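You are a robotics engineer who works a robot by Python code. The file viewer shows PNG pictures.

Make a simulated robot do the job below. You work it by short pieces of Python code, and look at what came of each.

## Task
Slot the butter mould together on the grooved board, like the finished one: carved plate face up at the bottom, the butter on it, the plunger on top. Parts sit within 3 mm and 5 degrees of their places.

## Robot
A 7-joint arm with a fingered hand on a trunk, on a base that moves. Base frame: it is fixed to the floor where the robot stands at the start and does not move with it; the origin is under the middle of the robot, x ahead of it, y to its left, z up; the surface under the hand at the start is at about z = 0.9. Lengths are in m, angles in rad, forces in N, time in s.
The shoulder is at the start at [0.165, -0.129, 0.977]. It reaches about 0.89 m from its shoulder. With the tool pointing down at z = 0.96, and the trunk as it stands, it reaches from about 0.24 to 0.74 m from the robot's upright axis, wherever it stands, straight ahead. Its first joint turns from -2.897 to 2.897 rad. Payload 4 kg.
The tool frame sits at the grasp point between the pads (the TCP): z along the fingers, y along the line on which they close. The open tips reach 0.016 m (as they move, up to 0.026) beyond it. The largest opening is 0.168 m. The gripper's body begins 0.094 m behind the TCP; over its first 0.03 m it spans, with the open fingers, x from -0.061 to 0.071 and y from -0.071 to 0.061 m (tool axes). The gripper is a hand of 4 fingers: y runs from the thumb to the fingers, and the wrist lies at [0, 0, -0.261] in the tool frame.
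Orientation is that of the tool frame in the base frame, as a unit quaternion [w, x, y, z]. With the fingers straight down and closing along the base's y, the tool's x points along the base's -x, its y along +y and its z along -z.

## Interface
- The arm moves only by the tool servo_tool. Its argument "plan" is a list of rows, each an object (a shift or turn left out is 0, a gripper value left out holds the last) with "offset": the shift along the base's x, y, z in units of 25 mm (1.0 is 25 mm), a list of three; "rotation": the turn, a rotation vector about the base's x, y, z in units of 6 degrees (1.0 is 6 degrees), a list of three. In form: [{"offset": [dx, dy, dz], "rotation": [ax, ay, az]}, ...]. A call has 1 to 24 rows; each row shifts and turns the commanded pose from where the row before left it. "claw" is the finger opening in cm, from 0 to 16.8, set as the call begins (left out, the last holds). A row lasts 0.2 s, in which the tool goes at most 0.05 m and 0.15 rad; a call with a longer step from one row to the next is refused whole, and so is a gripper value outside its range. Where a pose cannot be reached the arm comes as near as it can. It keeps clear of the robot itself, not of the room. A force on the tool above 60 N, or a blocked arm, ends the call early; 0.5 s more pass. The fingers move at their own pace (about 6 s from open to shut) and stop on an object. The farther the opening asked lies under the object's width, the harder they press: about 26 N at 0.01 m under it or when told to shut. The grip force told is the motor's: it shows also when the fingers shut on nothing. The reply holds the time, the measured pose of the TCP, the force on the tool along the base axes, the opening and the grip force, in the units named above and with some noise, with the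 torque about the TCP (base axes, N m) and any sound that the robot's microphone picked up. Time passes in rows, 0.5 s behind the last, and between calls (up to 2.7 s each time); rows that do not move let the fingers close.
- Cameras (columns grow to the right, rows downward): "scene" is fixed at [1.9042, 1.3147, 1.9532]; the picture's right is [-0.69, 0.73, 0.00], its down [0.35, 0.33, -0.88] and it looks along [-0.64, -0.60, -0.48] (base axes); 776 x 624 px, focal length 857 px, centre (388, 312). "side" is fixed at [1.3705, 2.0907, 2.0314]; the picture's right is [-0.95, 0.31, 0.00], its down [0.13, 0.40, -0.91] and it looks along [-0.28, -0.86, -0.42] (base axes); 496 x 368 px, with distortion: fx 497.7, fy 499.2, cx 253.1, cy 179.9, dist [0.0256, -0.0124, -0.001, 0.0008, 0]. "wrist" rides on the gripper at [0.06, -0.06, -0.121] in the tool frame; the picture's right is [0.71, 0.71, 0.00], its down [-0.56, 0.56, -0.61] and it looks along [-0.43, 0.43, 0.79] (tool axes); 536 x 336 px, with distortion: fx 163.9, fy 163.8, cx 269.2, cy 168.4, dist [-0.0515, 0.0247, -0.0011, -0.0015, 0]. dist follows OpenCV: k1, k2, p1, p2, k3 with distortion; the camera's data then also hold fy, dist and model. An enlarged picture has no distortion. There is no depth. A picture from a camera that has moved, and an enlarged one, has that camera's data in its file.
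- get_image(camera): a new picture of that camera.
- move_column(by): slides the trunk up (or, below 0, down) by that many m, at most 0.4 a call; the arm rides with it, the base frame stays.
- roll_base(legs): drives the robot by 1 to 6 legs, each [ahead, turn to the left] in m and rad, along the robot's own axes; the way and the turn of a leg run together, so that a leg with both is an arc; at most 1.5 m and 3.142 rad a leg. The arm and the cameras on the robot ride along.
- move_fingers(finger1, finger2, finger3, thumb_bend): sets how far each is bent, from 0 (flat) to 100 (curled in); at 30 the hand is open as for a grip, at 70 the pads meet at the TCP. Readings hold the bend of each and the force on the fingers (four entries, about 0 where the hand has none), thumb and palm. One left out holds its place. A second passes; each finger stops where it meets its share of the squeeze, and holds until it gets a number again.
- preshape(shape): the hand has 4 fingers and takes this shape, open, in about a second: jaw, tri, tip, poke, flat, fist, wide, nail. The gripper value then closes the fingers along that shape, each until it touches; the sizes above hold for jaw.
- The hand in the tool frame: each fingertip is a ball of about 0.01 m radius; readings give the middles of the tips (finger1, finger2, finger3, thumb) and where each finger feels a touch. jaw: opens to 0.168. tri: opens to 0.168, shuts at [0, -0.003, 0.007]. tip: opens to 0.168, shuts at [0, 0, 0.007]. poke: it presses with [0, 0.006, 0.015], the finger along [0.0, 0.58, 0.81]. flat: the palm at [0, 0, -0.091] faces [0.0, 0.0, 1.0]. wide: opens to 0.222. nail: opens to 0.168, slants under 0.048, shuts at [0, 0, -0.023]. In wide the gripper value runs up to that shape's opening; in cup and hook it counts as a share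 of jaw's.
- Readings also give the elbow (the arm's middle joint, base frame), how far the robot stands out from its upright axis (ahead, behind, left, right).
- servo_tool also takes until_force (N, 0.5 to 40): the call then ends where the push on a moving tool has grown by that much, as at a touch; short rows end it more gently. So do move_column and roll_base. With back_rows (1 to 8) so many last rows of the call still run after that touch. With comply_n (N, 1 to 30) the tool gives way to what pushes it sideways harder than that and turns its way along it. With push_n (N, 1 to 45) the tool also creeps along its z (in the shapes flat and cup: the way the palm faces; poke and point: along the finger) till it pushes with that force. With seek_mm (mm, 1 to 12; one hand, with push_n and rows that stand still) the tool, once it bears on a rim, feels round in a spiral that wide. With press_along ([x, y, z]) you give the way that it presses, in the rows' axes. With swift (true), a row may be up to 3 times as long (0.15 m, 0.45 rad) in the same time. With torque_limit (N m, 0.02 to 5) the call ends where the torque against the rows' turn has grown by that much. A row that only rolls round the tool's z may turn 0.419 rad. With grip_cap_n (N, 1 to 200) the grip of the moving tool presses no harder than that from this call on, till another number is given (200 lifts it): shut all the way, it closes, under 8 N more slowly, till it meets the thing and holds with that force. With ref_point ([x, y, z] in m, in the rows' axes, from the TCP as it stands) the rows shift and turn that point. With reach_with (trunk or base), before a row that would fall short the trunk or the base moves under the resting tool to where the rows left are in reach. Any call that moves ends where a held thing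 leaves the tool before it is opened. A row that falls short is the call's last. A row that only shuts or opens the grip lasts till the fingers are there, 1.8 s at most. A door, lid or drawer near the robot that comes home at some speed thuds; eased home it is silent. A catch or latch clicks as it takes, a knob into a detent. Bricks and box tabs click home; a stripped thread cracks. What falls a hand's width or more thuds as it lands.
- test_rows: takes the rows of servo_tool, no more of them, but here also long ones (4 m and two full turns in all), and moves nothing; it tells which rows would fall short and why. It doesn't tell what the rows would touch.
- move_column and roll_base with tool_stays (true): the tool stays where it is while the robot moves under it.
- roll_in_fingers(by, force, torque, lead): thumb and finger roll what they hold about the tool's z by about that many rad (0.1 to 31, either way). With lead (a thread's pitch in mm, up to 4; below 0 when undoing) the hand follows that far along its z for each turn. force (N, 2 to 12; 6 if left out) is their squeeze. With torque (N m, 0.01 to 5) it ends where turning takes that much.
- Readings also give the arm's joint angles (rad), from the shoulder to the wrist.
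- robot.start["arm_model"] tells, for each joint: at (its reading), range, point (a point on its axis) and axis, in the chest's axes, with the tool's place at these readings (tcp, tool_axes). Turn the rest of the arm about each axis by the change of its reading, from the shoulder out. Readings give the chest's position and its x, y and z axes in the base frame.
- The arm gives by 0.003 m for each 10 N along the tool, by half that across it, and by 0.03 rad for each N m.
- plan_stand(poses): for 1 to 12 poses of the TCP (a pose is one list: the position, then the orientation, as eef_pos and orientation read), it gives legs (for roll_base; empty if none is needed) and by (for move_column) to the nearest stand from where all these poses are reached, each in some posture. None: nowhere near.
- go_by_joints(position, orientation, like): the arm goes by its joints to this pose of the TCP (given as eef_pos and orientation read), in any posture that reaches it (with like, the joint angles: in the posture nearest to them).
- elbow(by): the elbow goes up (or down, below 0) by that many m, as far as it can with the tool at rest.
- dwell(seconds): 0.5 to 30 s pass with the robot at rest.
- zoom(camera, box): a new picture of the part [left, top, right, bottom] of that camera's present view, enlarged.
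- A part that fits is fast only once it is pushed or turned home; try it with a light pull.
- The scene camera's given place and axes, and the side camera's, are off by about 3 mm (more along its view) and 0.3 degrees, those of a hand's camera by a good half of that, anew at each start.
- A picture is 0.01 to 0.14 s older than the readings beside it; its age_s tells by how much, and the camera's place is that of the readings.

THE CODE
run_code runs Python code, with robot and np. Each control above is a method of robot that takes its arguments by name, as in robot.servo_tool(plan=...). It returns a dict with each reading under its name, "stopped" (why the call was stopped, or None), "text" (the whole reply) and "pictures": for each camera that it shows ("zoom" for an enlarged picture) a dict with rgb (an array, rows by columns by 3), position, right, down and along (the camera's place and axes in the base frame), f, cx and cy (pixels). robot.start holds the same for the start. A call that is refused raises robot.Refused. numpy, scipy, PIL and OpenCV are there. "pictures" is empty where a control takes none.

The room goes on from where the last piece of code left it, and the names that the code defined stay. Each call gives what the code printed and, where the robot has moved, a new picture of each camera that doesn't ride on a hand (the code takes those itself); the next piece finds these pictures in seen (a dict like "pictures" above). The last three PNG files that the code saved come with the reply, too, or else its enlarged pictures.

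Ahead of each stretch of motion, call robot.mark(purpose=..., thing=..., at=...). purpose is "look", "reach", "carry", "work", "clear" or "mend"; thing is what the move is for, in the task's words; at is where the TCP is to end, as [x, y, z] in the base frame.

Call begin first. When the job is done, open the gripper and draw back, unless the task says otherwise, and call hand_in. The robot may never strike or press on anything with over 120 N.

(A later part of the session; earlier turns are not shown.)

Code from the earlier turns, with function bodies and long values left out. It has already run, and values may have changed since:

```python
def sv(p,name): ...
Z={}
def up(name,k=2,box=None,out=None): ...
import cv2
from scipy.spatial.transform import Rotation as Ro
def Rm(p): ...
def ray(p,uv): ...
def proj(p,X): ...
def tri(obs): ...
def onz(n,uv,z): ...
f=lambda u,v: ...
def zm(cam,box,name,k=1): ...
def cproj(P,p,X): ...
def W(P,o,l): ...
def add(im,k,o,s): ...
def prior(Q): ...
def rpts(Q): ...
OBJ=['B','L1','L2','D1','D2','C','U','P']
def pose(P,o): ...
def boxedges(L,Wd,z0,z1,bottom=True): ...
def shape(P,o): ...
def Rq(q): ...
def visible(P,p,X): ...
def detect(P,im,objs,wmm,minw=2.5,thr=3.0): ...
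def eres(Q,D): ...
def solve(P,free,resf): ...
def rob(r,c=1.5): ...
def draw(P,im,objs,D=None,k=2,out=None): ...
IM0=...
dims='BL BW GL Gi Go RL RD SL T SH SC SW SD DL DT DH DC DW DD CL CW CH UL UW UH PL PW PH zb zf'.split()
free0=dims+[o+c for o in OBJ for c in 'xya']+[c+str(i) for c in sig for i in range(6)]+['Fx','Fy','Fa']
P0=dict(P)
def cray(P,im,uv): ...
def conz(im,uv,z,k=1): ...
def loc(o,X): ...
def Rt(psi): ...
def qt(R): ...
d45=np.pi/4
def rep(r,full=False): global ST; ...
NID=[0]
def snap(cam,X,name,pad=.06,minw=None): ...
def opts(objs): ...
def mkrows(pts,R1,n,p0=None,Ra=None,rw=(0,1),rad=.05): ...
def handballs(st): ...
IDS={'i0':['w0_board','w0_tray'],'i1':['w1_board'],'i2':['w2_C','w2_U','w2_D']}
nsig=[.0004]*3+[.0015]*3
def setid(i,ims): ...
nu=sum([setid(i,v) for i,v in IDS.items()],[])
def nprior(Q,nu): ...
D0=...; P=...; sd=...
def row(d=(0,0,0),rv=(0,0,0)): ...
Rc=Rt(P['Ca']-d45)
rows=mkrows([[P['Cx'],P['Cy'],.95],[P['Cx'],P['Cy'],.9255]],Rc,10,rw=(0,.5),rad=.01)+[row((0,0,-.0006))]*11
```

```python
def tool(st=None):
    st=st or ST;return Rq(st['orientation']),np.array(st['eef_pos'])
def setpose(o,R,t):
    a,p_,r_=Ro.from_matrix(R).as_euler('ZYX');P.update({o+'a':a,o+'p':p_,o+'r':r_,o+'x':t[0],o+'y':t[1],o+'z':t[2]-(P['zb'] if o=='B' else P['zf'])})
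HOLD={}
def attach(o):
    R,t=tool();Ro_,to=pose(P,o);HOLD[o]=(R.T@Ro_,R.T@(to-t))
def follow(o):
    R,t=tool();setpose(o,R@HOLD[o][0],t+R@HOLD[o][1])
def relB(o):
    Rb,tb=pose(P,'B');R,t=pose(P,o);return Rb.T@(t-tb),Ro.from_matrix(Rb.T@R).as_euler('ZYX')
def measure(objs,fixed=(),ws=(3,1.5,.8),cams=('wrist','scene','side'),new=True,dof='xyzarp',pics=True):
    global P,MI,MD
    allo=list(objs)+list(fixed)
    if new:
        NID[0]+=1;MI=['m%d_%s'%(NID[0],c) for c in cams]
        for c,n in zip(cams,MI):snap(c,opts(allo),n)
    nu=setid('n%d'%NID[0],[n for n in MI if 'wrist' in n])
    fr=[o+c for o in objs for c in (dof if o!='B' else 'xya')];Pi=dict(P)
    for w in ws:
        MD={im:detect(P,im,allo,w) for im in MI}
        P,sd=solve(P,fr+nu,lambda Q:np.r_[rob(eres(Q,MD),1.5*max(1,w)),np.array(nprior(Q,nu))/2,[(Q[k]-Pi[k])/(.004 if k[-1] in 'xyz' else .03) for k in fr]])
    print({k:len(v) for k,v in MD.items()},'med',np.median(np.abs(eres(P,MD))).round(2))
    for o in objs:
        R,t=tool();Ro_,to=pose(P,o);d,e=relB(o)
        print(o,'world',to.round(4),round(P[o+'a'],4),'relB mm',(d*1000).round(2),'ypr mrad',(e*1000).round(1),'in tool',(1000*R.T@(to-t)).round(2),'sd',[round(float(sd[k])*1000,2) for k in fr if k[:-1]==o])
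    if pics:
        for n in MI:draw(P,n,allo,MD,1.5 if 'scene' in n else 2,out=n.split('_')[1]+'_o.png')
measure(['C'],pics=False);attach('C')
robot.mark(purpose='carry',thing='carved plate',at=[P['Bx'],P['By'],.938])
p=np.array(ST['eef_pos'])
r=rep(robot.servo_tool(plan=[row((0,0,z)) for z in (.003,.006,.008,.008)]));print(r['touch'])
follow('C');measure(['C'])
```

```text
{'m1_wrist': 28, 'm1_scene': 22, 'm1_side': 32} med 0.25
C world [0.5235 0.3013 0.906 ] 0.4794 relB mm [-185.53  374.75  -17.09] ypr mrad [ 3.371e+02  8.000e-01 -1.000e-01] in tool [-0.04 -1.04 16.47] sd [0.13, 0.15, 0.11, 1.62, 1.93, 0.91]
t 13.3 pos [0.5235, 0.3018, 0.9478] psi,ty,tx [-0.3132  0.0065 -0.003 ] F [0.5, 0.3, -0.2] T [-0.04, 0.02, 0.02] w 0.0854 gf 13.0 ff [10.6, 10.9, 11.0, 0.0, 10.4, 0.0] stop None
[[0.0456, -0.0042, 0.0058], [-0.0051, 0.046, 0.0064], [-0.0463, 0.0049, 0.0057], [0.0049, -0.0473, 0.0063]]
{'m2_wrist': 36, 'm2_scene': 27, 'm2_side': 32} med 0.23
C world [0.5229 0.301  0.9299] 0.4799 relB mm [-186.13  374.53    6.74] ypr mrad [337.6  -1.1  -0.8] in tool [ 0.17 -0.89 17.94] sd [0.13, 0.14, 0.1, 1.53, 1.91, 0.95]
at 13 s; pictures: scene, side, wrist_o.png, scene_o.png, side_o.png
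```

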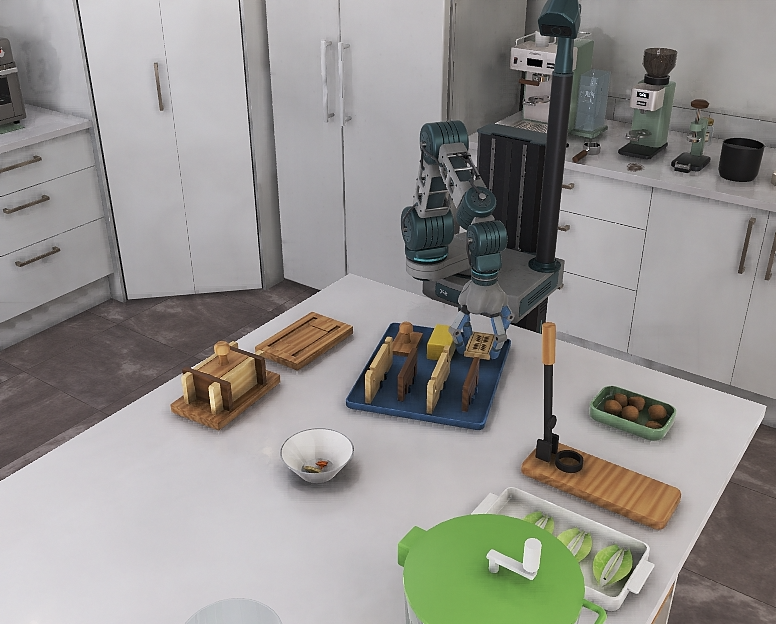

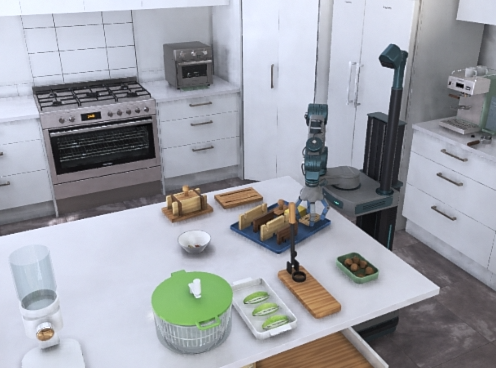

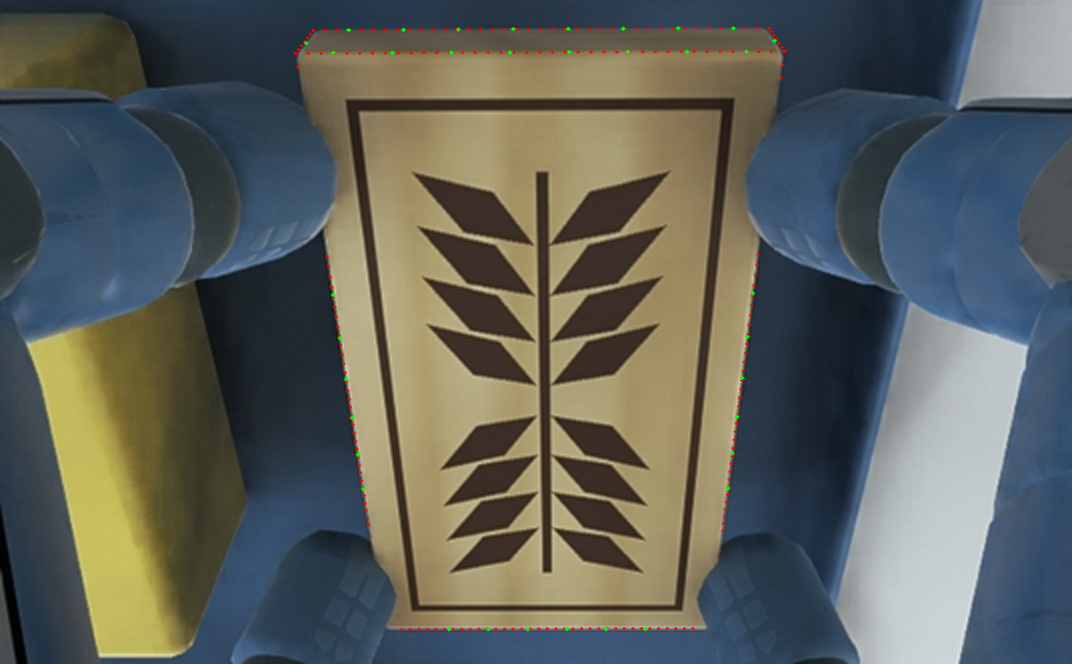

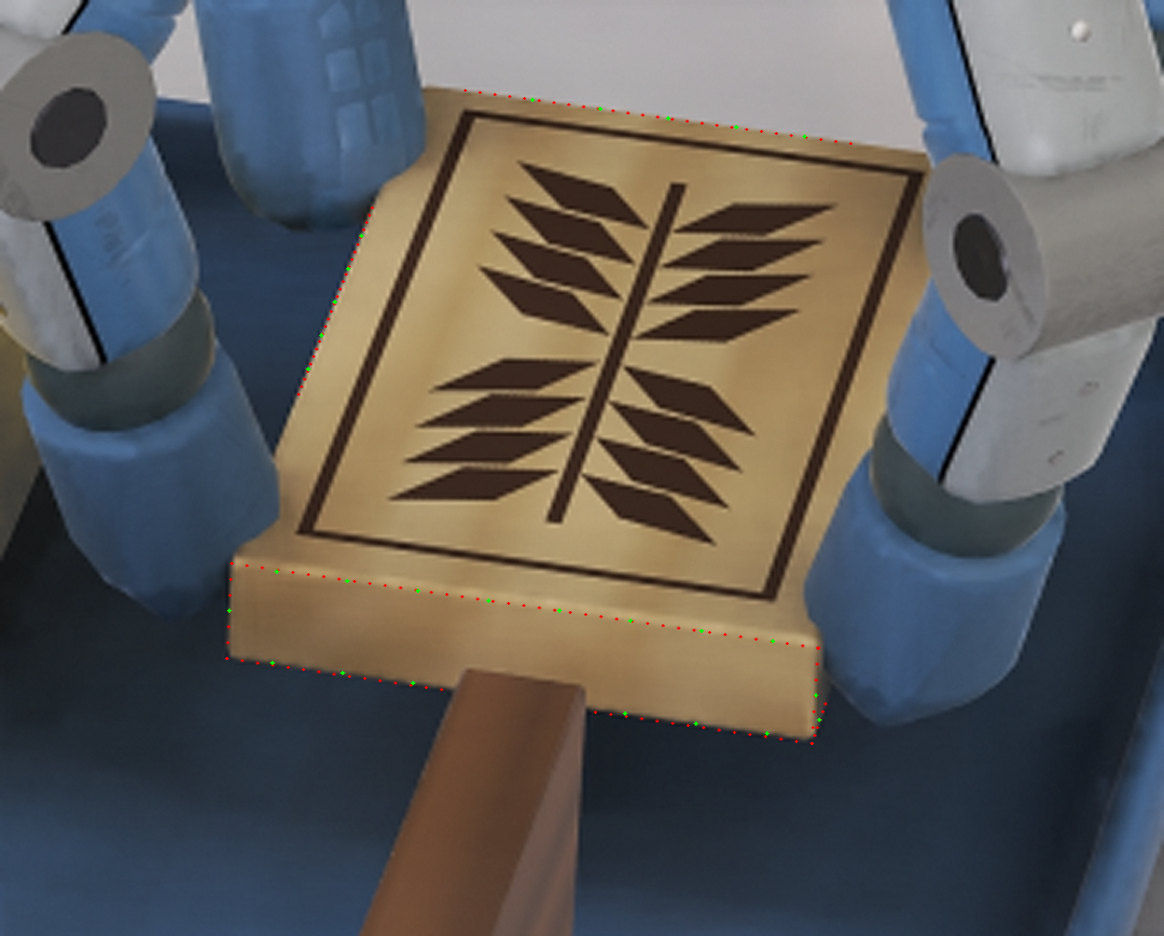

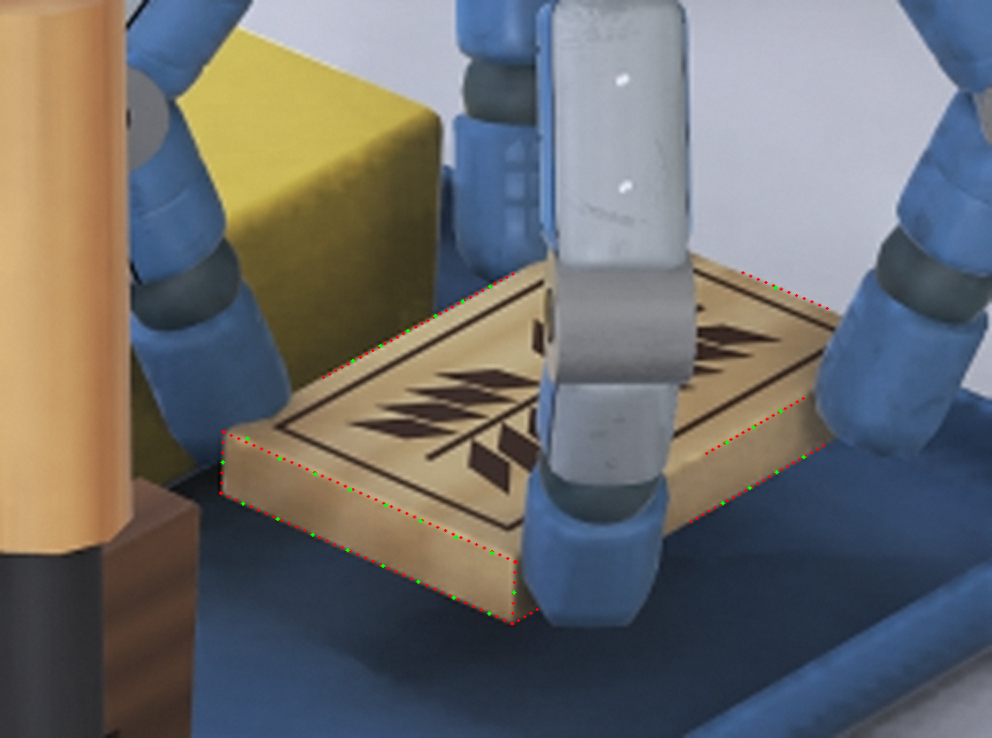

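```python
def inhand(o,im):
    Q=dict(P);R,t=tool(Z[im]['st']);Ro_,to=R@HOLD[o][0],t+R@HOLD[o][1]
    a,p_,r_=Ro.from_matrix(Ro_).as_euler('ZYX');Q.update({o+'a':a,o+'p':p_,o+'r':r_,o+'x':to[0],o+'y':to[1],o+'z':to[2]-P['zf']})
    for k in range(6):Q[Z[im]['id']+'_%d'%k]=0
    for w in (2,1):
        D={im:detect(Q,im,[o],w)};Q,_=solve(Q,[o+c for c in 'xyz'],lambda q:rob(eres(q,D)))
    Rc_=np.array([[.7071,.7071,0],[-.5579,.5579,-.6144],[-.4345,.4345,.789]])
    return (1000*(Rc_.T@(Rm(Z[im])@(pose(Q,o)[1]-Z[im]['position']))+[.06,-.06,-.121])).round(2)
print(inhand('C','m1_wrist'),inhand('C','m2_wrist'))
for n in ('m1_wrist','m2_wrist','w2_C','w1_board'):
    R,t=tool(Z[n]['st']);print(R.T@(Z[n]['position']-t))
```

```text
[ 0.21 -1.95 18.45] [ 0.31 -2.04 18.18]
[ 0.05946885 -0.05948698 -0.12249729]
[ 0.06082136 -0.05918635 -0.12159156]
[ 0.05940538 -0.0608798  -0.12291115]
[ 0.06033237 -0.05932561 -0.12236167]
at 13 s; pictures: none, as the robot has not moved
```

```python
def target(o,l,yaw=0.):
    Rb,tb=pose(P,'B');Rg=Rb@Ro.from_rotvec([0,0,yaw]).as_matrix();tg=tb+Rb@np.array(l,float)
    R,t=pose(P,o);Rn,tn=tool();dR=Rg@R.T;return dR@Rn,tg+dR@(tn-t)
def go(rows,**kw):
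    t=robot.test_rows(plan=rows)['text']
    assert t.startswith('every'),t
    return rep(robot.servo_tool(plan=rows,**kw))
attach('C');R1,t1=target('C',(0,0,.004));p=tool()[1];print(t1)
robot.mark(purpose='carry',thing='carved plate',at=[t1[0],t1[1],t1[2]-.007])
r=go(mkrows([[p[0],p[1],1.025],[t1[0],t1[1],1.025],t1],R1,21,rw=(.15,.85),rad=.045))
follow('C');measure(['C','B'])
```

```text
[ 0.76114104 -0.04278126  0.94506141]
max step 0.036 m 0.032 rad
t 18.0 pos [0.7613, -0.0419, 0.9451] psi,ty,tx [-0.6517  0.0051 -0.0025] F [0.4, 0.9, -0.6] T [0.03, 0.02, 0.03] w 0.0853 gf 13.8 ff [10.5, 11.0, 10.9, 0.0, 10.4, 0.0] stop None
{'m3_wrist': 107, 'm3_scene': 177, 'm3_side': 177} med 0.42
C world [ 0.7601 -0.041   0.928 ] 0.1414 relB mm [-0.13  2.28  4.82] ypr mrad [-1.4 -1.3 -2.5] in tool [ 1.45  0.08 17.15] sd [0.06, 0.08, 0.06, 1.83, 1.85, 1.26]
B world [ 0.7606 -0.0432  0.9231] 0.1428 relB mm [0. 0. 0.] ypr mrad [0. 0. 0.] in tool [-0.28 -1.4  21.98] sd [0.03, 0.03, 0.44]
at 18 s; pictures: scene, side, wrist_o.png, scene_o.png, side_o.png
```

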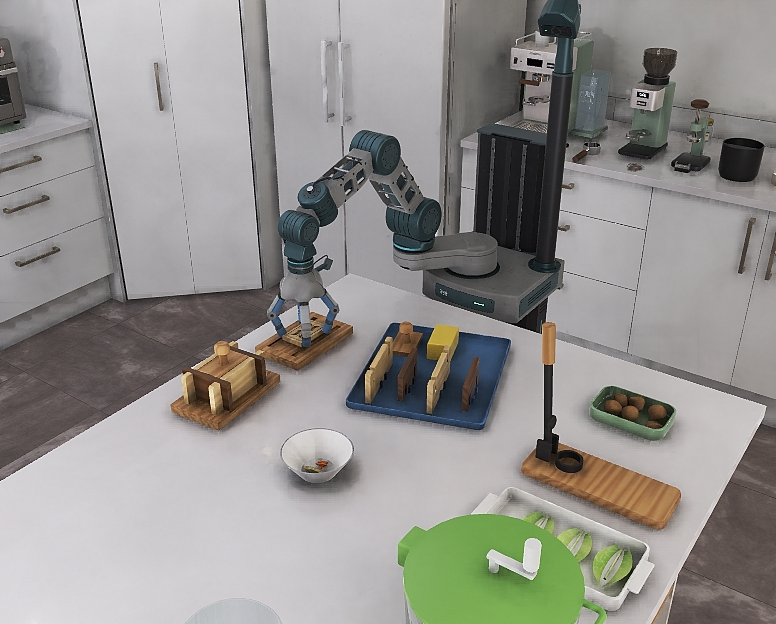

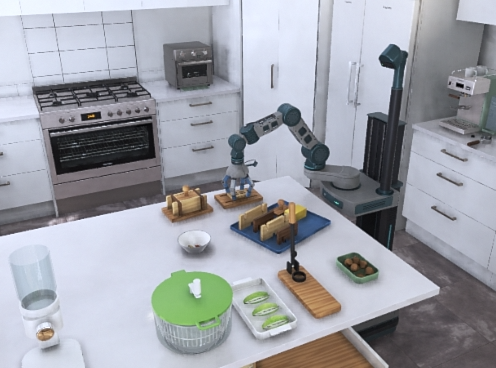

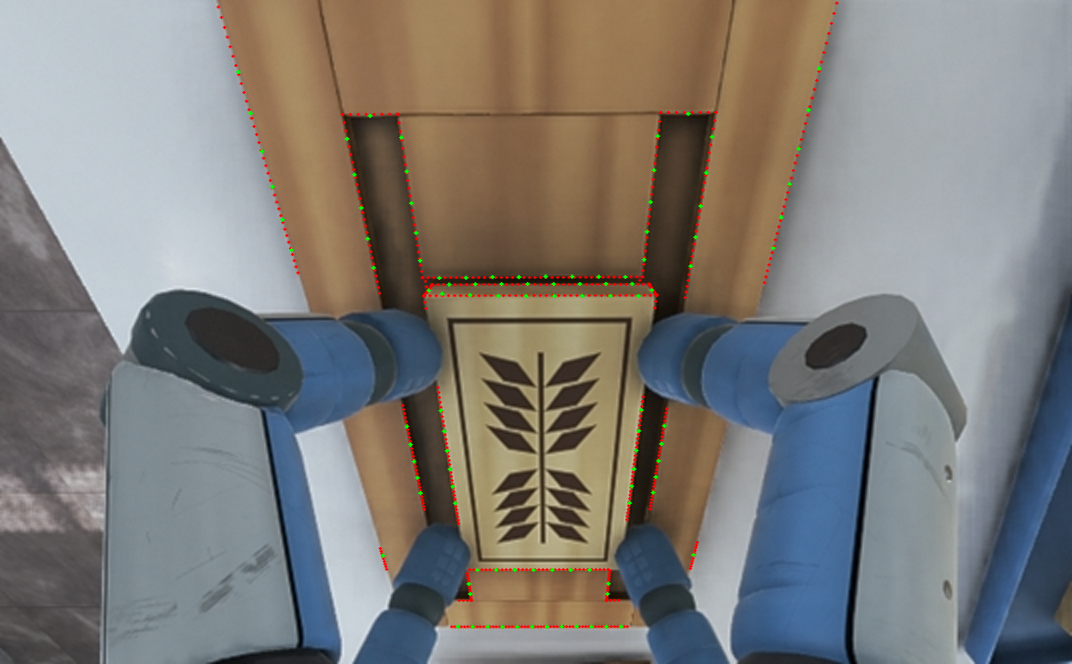

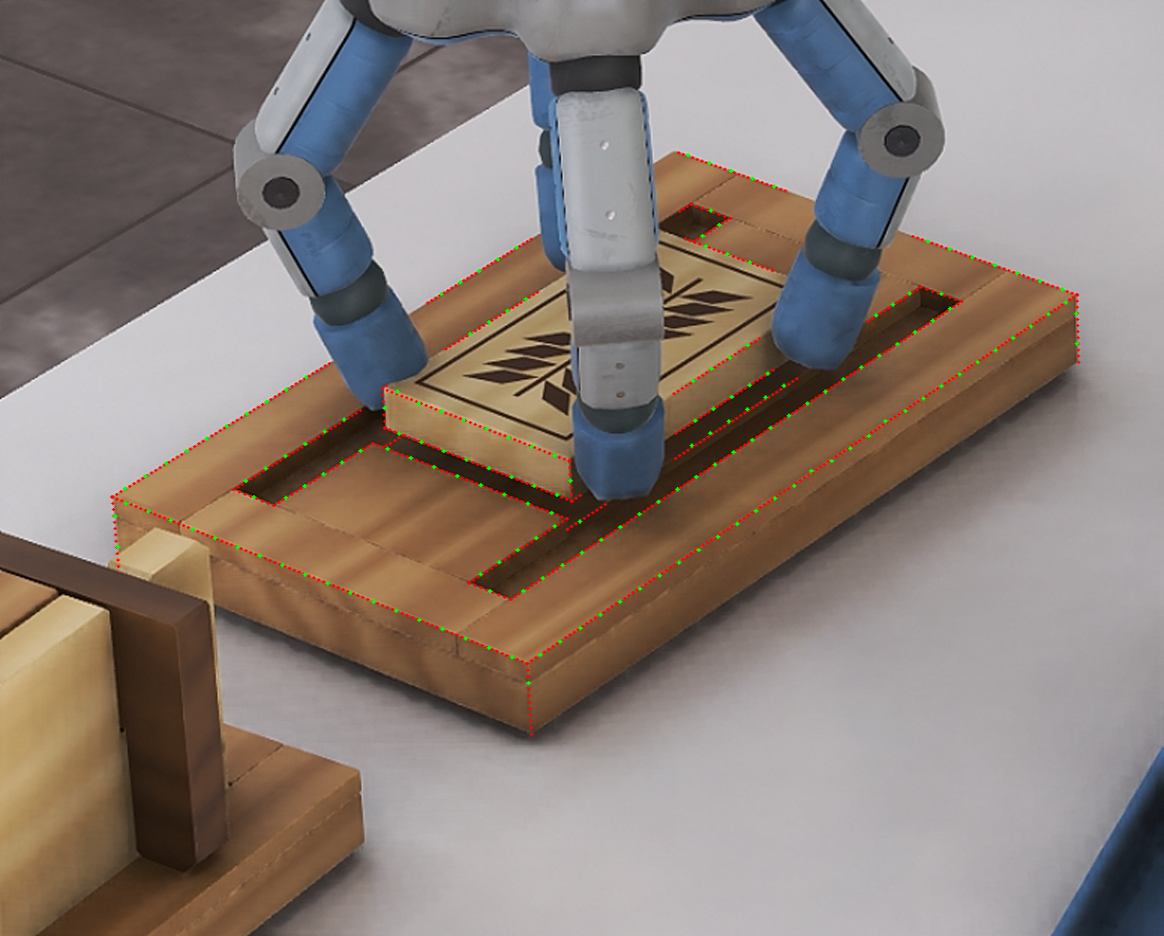

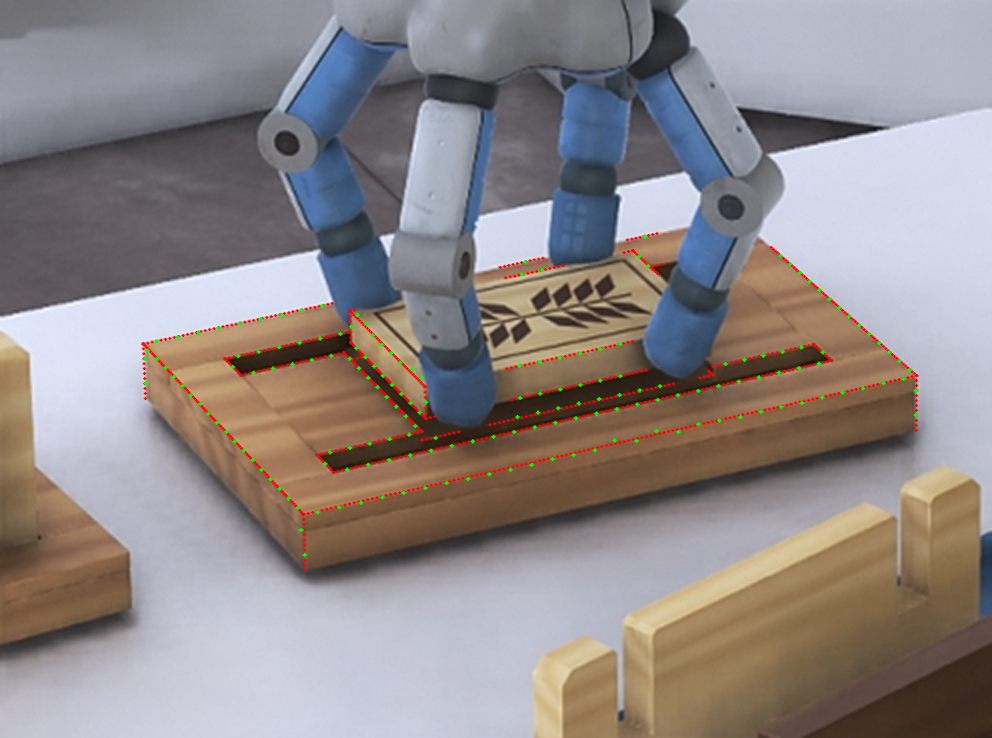

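```python
def nudge(o,l,yaw=0.,n=3,rot=True,extra=[],**kw):
    R1,t1=target(o,l,yaw);R,t=tool();rv=Ro.from_matrix(R1@R.T).as_rotvec();d=t1-t
    if not rot:
        Rb,tb=pose(P,'B');d=tb+Rb@np.array(l,float)-pose(P,o)[1];rv=rv*0
    print('nudge mm',(d*1000).round(2),'mrad',(rv*1000).round(1))
    attach(o);r=rep(robot.servo_tool(plan=[row(d/n,rv/n)]*n+extra,**kw));follow(o);return r
r=nudge('C',(0,0,.001),rot=False,until_force=3)
measure(['C'],['B'],pics=False)
```

```text
nudge mm [ 0.45 -2.24 -3.82] mrad [0. 0. 0.]
t 19.1 pos [0.7612, -0.0447, 0.9411] psi,ty,tx [-0.6517  0.0051 -0.0025] F [-0.4, -1.0, -0.4] T [0.0, -0.01, -0.01] w 0.0849 gf 13.4 ff [10.0, 11.1, 11.1, 0.0, 10.3, 0.0] stop None
{'m4_wrist': 108, 'm4_scene': 172, 'm4_side': 172} med 0.37
C world [ 0.7598 -0.0434  0.9244] 0.1413 relB mm [-0.83 -0.09  1.24] ypr mrad [-1.5 -2.7 -0.6] in tool [ 1.87  0.2  16.73] sd [0.07, 0.08, 0.06, 2.23, 1.82, 1.26]
at 19 s; pictures: scene, side, 096_zoom.png, 098_zoom.png, 100_zoom.png
```

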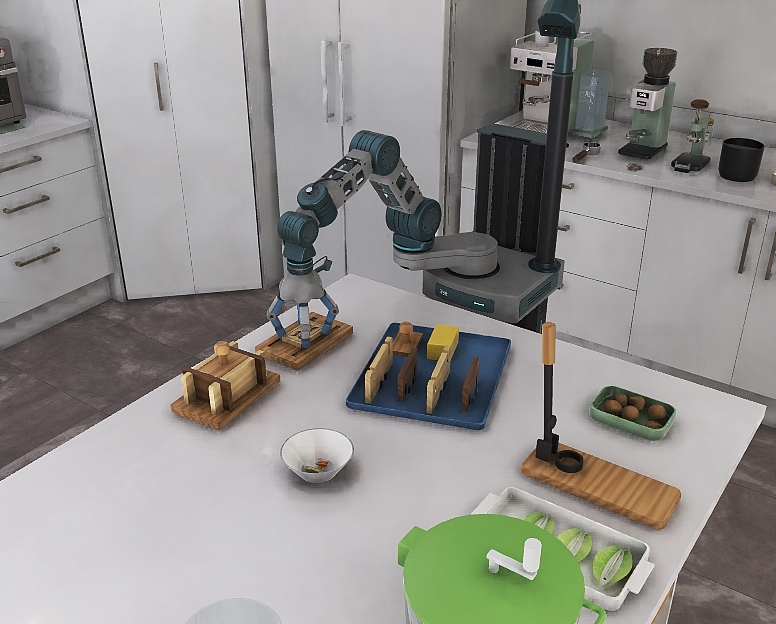

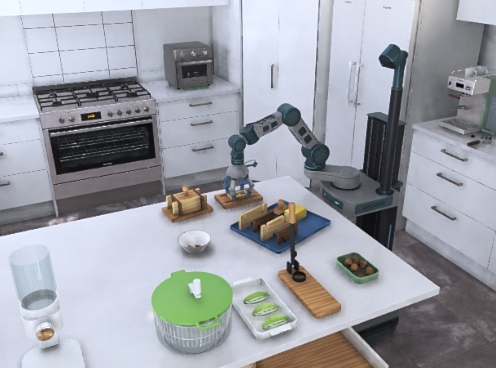

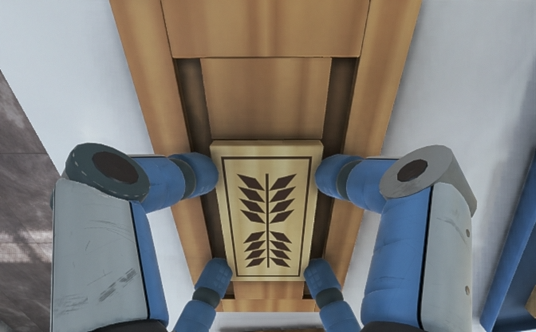

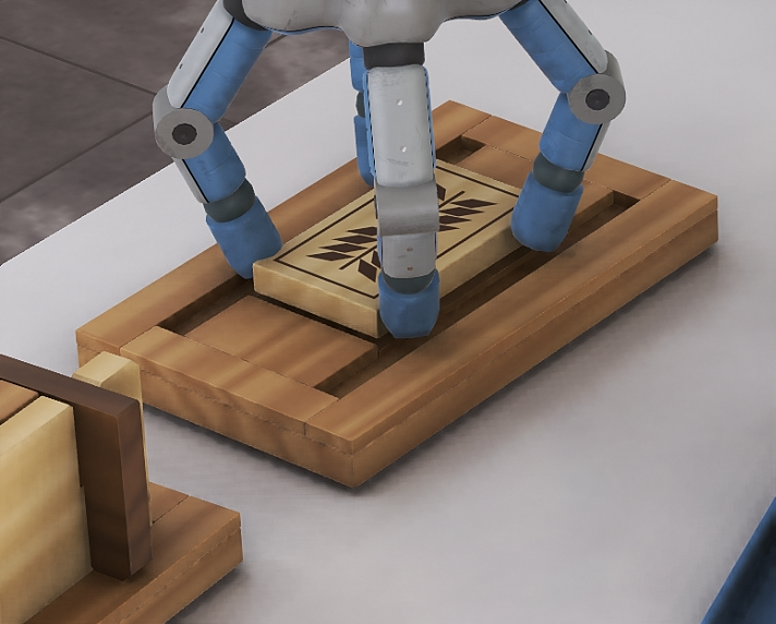

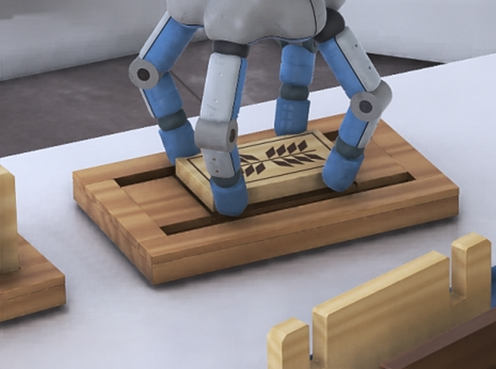

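```python
r=nudge('C',(0,0,.0006),rot=False,n=1,extra=[row((0,0,-.0007))]*8,until_force=4);print(r['touch'])
measure(['C'],['B'],pics=False)
snap('scene',opts(['C']),'c2');draw(P,'c2',['B','C'],k=1.2)
```

```text
nudge mm [ 0.81  0.21 -0.64] mrad [0. 0. 0.]
t 21.1 pos [0.7635, -0.0433, 0.9389] psi,ty,tx [-0.6517  0.0051 -0.0025] F [0.0, -0.1, 1.3] T [-0.02, 0.01, -0.03] w 0.0849 gf 13.6 ff [10.3, 12.7, 13.1, 0.1, 10.5, 0.1] stop stopped in row 7: the force on the tool changed by as much as was asked; the commanded pose now lies on the row's line, as far along as the tool got
[[0.0461, -0.0048, 0.0057], [-0.0038, 0.0462, 0.0075], [-0.0469, 0.0041, 0.0066], [0.0057, -0.0473, 0.0062]]
{'m5_wrist': 103, 'm5_scene': 158, 'm5_side': 156} med 0.35
C world [ 0.7613 -0.0432  0.9213] 0.1428 relB mm [ 0.76 -0.05 -1.87] ypr mrad [-0.1 -2.6 -2.1] in tool [ 1.76 -1.14 17.65] sd [0.07, 0.08, 0.06, 2.47, 1.94, 1.34]
at 21 s; pictures: scene, side, c2_o.png
```

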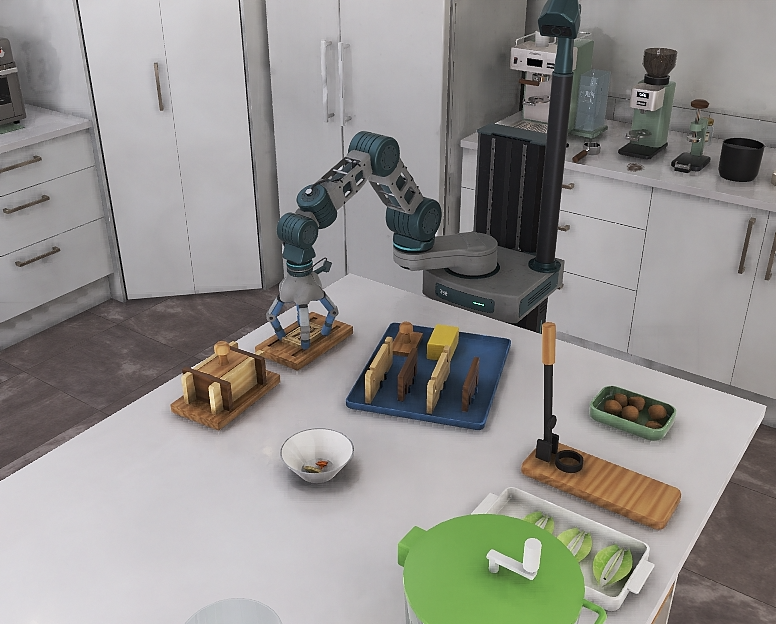

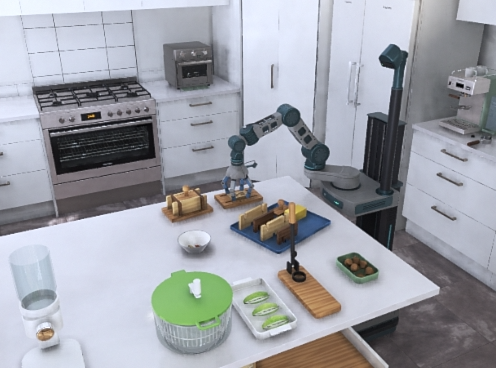

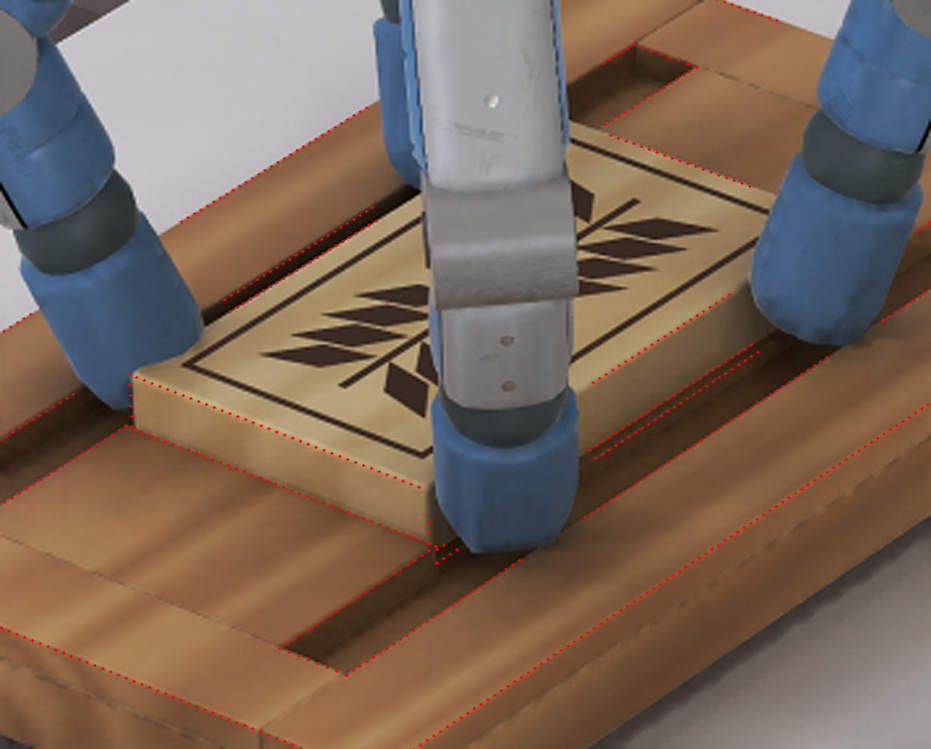

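```python
p=tool()[1]
robot.mark(purpose='clear',thing='carved plate',at=[p[0],p[1],p[2]+.017])
r=rep(robot.servo_tool(plan=[row((0,0,z)) for z in (.0001,.0003,.001,.003,.006,.007)],claw=9.7))
P['Cz']=P['zb']-P['RD']-P['zf']
measure(['C','B'],pics=False)
snap('scene',opts(['C']),'c2');draw(P,'c2',['B','C'],k=1.2)
snap('scene',opts(['U']),'cU');draw(P,'cU',['U'],k=1.2)
snap('side',opts(['U']),'sU');draw(P,'sU',['U'],k=2)
```

```text
t 23.7 pos [0.763, -0.0434, 0.9573] psi,ty,tx [-0.6517  0.0032 -0.0032] F [0.3, -0.1, 0.9] T [-0.02, 0.04, 0.0] w 0.0969 gf 0.0 ff [0.0, 0.0, 0.0, 0.0, 0.0, 0.1] stop None
{'m6_wrist': 164, 'm6_scene': 203, 'm6_side': 194} med 0.27
C world [ 0.7615 -0.0441  0.921 ] 0.1351 relB mm [ 0.59 -1.68 -2.09] ypr mrad [-10.5   0.6  -1.6] in tool [ 0.75 -1.29 36.27] sd [0.07, 0.06, 0.05, 1.33, 1.37, 1.02]
B world [ 0.7607 -0.0425  0.9231] 0.1455 relB mm [0. 0. 0.] ypr mrad [0. 0. 0.] in tool [ 2.36 -0.55 34.17] sd [0.03, 0.03, 0.41]
at 24 s; pictures: scene, side, c2_o.png, cU_o.png, sU_o.png
```

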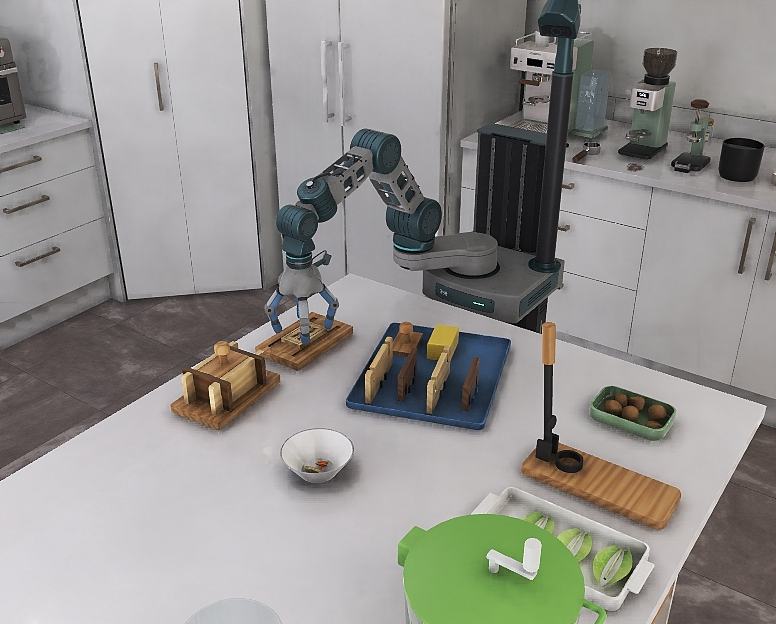

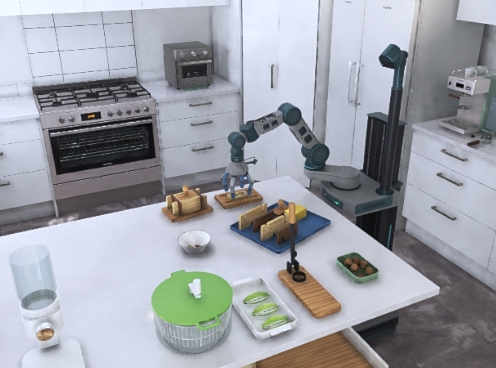

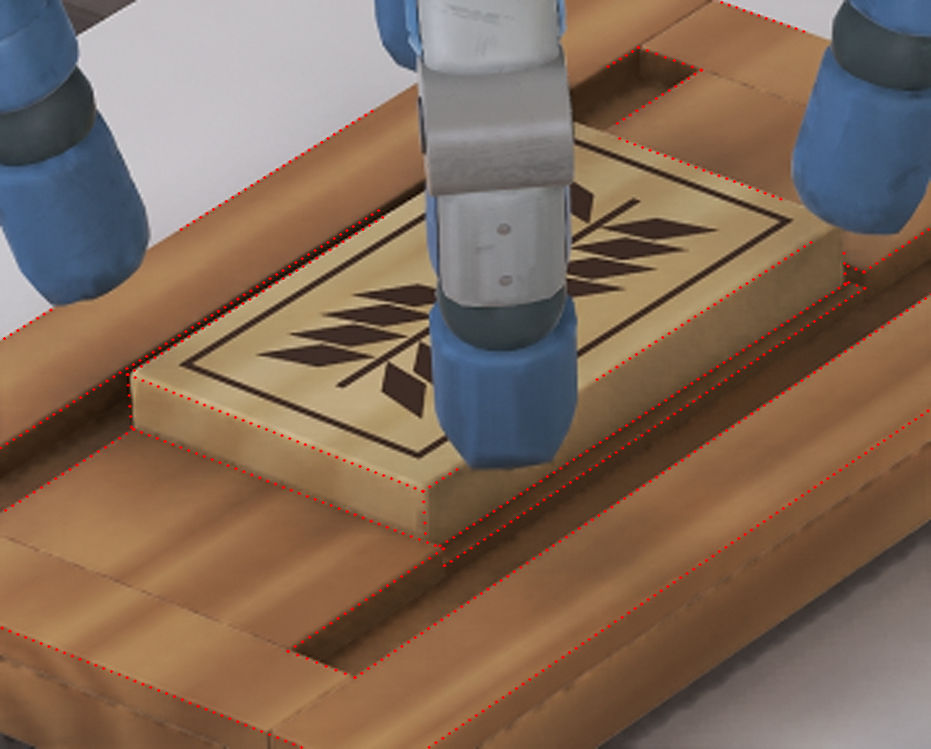

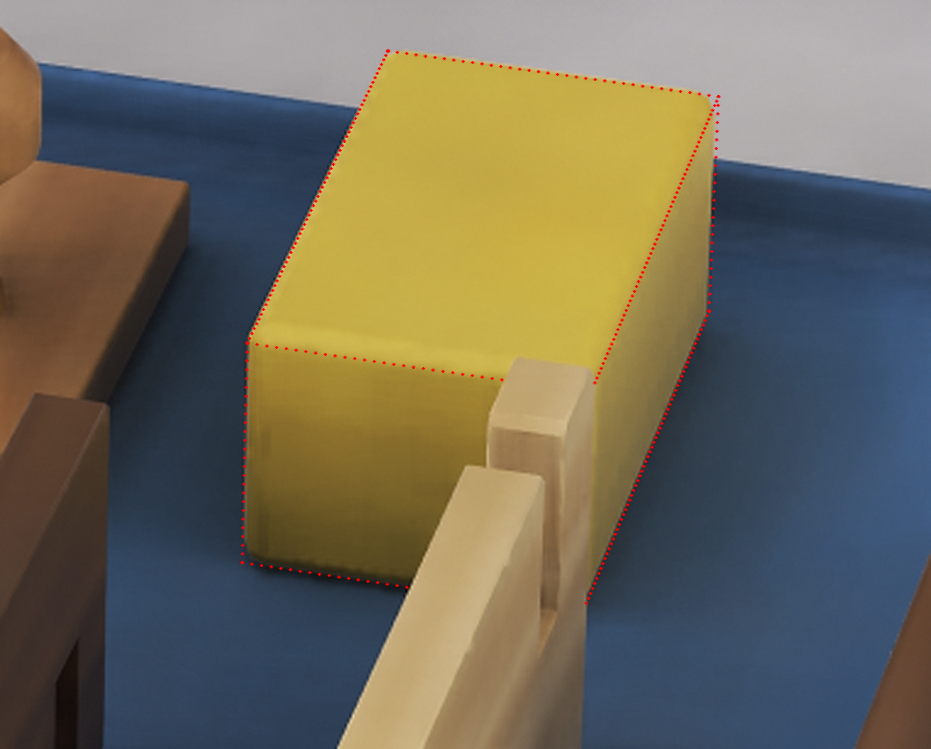

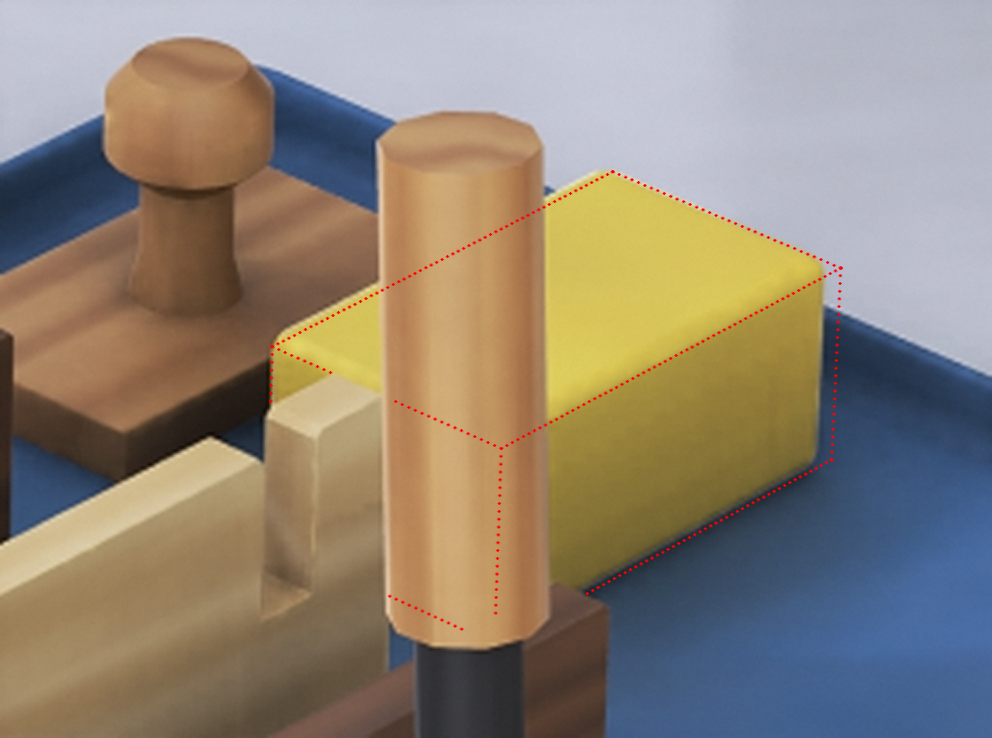

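```python
Rc_=np.array([[.7071,.7071,0],[-.5579,.5579,-.6144],[-.4345,.4345,.789]]);u_,s_,v_=np.linalg.svd(Rc_);Rc_=u_@v_;tc_=np.array([.06,-.06,-.122])
def vtool(im):
    p=Z[im];e=np.array([P[p['id']+'_%d'%i] for i in range(6)]);R=Rm(p)
    Rcam=Ro.from_rotvec(e[3:]).as_matrix()@R;pos=p['position']+R.T@e[:3];Rt_=Rcam.T@Rc_
    return Rt_,pos-Rt_@tc_
for k in range(1,7):print(k,[round(P['n%d_%d'%(k,i)]*1000,2) for i in range(6)])
hist={2:([.5229,.301,.9299],.4799),3:([.7601,-.041,.928],.1414),4:([.7598,-.0434,.9244],.1413),5:([.7613,-.0432,.9213],.1428)}
Rn,tn=vtool('m6_wrist');Rb,tb=pose(P,'B')
for k,(x,a) in hist.items():
    R,t=vtool('m%d_wrist'%k);l=R.T@(np.array(x)-t);ya=Ro.from_matrix(Rb.T@Rn@R.T@Ro.from_rotvec([0,0,a]).as_matrix()).as_euler('ZYX')[0]
    print(k,(l*1000).round(2),'would be at',(1000*Rb.T@(tn+Rn@l-tb)).round(2),round(ya*1000,1))
print(ST['fingertips'])
```

```text
1 [0.46, 0.85, -0.36, -1.97, -0.93, 0.95]
2 [-0.32, 0.66, 0.6, -2.65, 0.53, 1.42]
3 [1.62, 0.36, -0.1, -1.55, -1.52, -0.79]
4 [0.82, 0.51, -0.54, 1.25, -0.96, 0.41]
5 [1.33, 1.4, -0.64, -0.77, -2.0, 0.69]
6 [1.41, 1.36, 0.0, -0.76, 0.07, 2.47]
2 [ 0.27 -1.91 17.37] would be at [ 0.37 -1.28 16.78] -1.8
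3 [ 0.23 -1.82 17.5 ] would be at [ 0.46 -1.24 16.64] -4.0
4 [ 0.05 -1.58 17.59] would be at [ 0.76 -1.2  16.56] -3.1
5 [ 0.24 -1.84 17.32] would be at [ 0.44 -1.25 16.83] -2.7
[[0.0587, -0.0003, 0.0062], [0.0006, 0.0577, 0.0058], [-0.0587, -0.0005, 0.0057], [0.0, -0.0576, 0.0071]]
at 24 s; pictures: none, as the robot has not moved
```

```python
p=tool()[1]
robot.mark(purpose='mend',thing='carved plate',at=[p[0],p[1]+.0012,p[2]-.016])
dv=Rb@[-.0002,.00125,0]
r=rep(robot.servo_tool(plan=[row((0,0,-.004)),row((0,0,-.005)),row((0,0,-.004)),row(dv/2+[0,0,-.002],(0,0,.0015)),row(dv/2+[0,0,-.001],(0,0,.0015))],until_force=3))
r=rep(robot.servo_tool(plan=[row()]*2,claw=8.9,grip_cap_n=3));print(r.get('touch'),r['fingertips'])
measure(['C','B'],pics=False)
snap('scene',opts(['C']),'c2');draw(P,'c2',['B','C'],k=1.2)
```

```text
t 24.9 pos [0.762, -0.0442, 0.9404] psi,ty,tx [-0.6517  0.0032 -0.0032] F [0.2, 0.3, 1.2] T [0.0, -0.06, 0.0] w 0.0968 gf 0.0 ff [0.0, 0.7, 0.4, 0.1, 0.2, 0.0] stop None
t 25.8 pos [0.7617, -0.0441, 0.9407] psi,ty,tx [-0.6517  0.0032 -0.0032] F [-0.1, -0.5, 2.0] T [-0.05, -0.02, 0.04] w 0.0875 gf 1.0 ff [2.2, 1.5, 2.3, 0.1, 2.0, 0.0] stop None
[[0.0482, -0.0041, 0.0091], [-0.006, 0.0473, 0.0078], [-0.0524, 0.0007, 0.012], [0.0044, -0.0487, 0.0099]] [[0.0519, 0.0002, 0.0068], [0.0011, 0.0531, 0.0067], [-0.0525, 0.0001, 0.0074], [0.0004, -0.0534, 0.0059]]
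{'m7_wrist': 112, 'm7_scene': 167, 'm7_side': 164} med 0.29
C world [ 0.7613 -0.043   0.921 ] 0.1379 relB mm [ 0.63 -0.6  -2.1 ] ypr mrad [-7.5  0.1 -2.9] in tool [ 0.95  0.72 19.66] sd [0.07, 0.08, 0.06, 2.34, 1.8, 1.31]
B world [ 0.7606 -0.0425  0.9231] 0.1453 relB mm [0. 0. 0.] ypr mrad [0. 0. 0.] in tool [ 1.81  0.68 17.57] sd [0.03, 0.03, 0.43]
at 26 s; pictures: scene, side, c2_o.png
```

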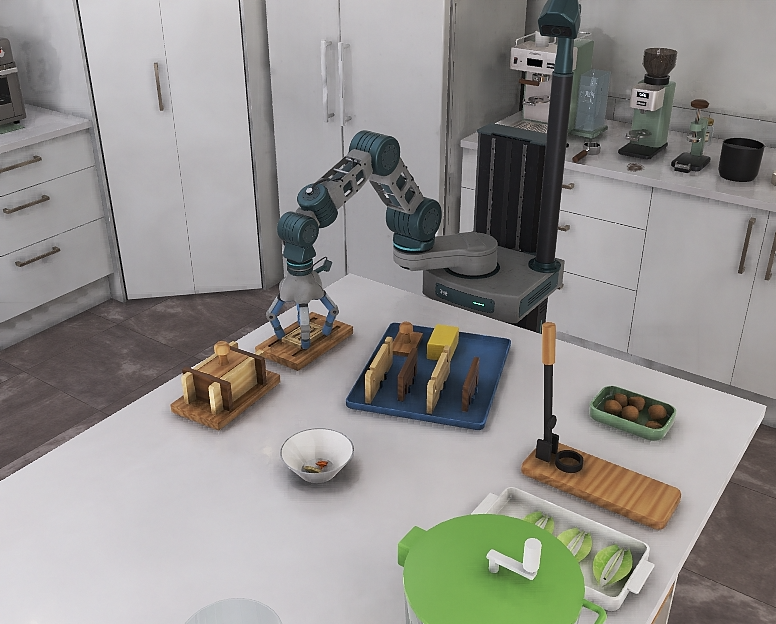

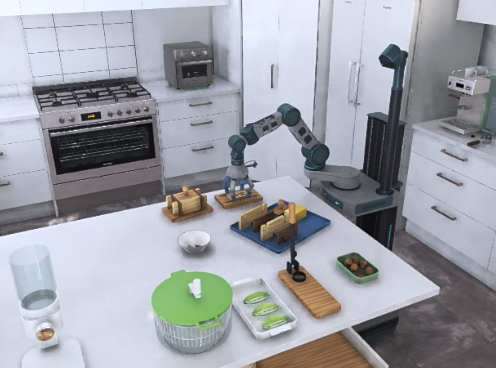

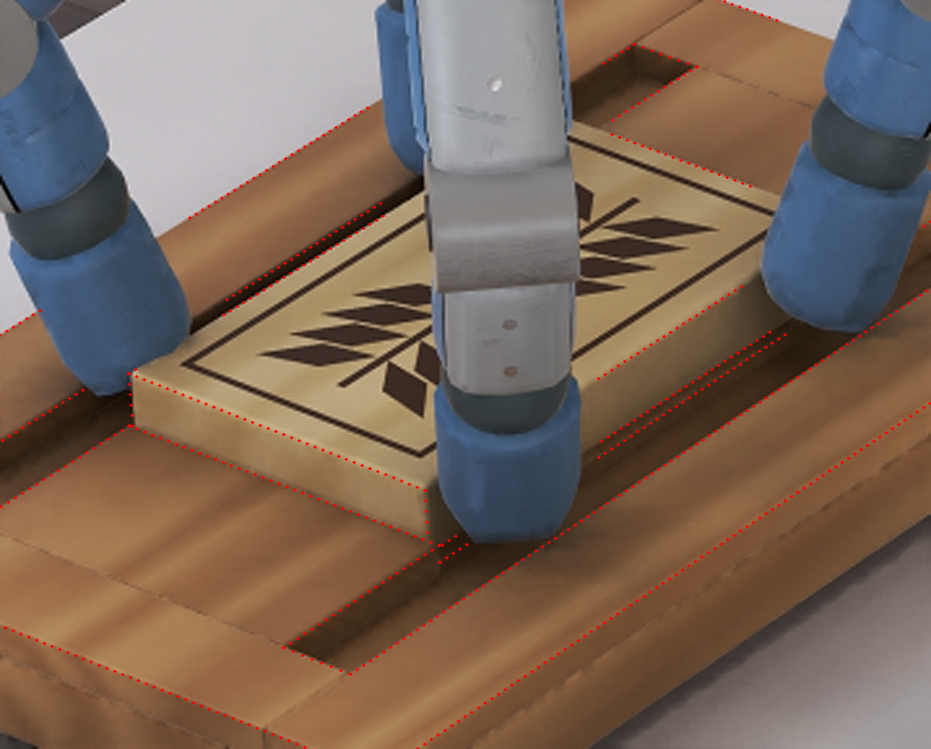

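```python
p=tool()[1]
robot.mark(purpose='clear',thing='carved plate',at=[p[0],p[1],p[2]+.025])
r=rep(robot.servo_tool(plan=[row((0,0,z)) for z in (.0001,.0005,.002,.005,.008,.009)],claw=9.8,grip_cap_n=12))
measure(['C','B'],pics=False)
# butter as a rounded box: silhouette fit
def ymask(im):
    I=Z[im]['rgb'].astype(float);h=cv2.cvtColor(Z[im]['rgb'],cv2.COLOR_RGB2HSV)
    m=((h[...,0]>=22)&(h[...,0]<=34)&(h[...,1]>70)).astype(np.uint8)
    return m
P.update(UL=.0465,UH=.0425,UW=.0272);P['Ux']+=.0018*np.cos(.4727);P['Uy']+=.0018*np.sin(.4727);P['Ua']=.4727
Cs={k:P[k] for k in P if k[0]=='C' and len(k)==2}
IU=['cU','sU','w2_U','w2_C','t3','w0_tray']
for w in (2,1.2):
    D={im:detect(P,im,['U'],w,thr=6) for im in IU}
    P,sd=solve(P,['Ux','Uy','Ua','UL','UW','UH'],lambda Q:rob(eres(Q,D)))
print({k:round(P[k]*1000,2) for k in ['Ux','Uy','Ua','UL','UW','UH']})
draw(P,'w2_U',['U'],D);draw(P,'cU',['U'],D,1.2);draw(P,'sU',['U'],D)
```

```text
t 28.0 pos [0.7624, -0.0426, 0.9648] psi,ty,tx [-0.6517  0.0032 -0.0032] F [-0.3, 0.2, 0.5] T [0.01, 0.0, -0.01] w 0.0976 gf 0.0 ff [0.0, 0.0, 0.0, 0.1, 0.0, 0.0] stop None
{'m8_wrist': 183, 'm8_scene': 213, 'm8_side': 204} med 0.33
C world [ 0.7615 -0.0436  0.921 ] 0.1351 relB mm [ 0.56 -1.25 -2.09] ypr mrad [-10.5   0.3  -2.7] in tool [ 0.08 -1.16 43.76] sd [0.06, 0.06, 0.05, 1.3, 1.36, 0.98]
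B world [ 0.7608 -0.0425  0.9231] 0.1457 relB mm [0. 0. 0.] ypr mrad [0. 0. 0.] in tool [ 1.37 -0.69 41.67] sd [0.03, 0.03, 0.41]
{'Ux': 564.88, 'Uy': 222.36, 'Ua': 474.05, 'UL': 47.36, 'UW': 27.19, 'UH': 42.16}
at 28 s; pictures: scene, side, w2_U_o.png, cU_o.png, sU_o.png
```

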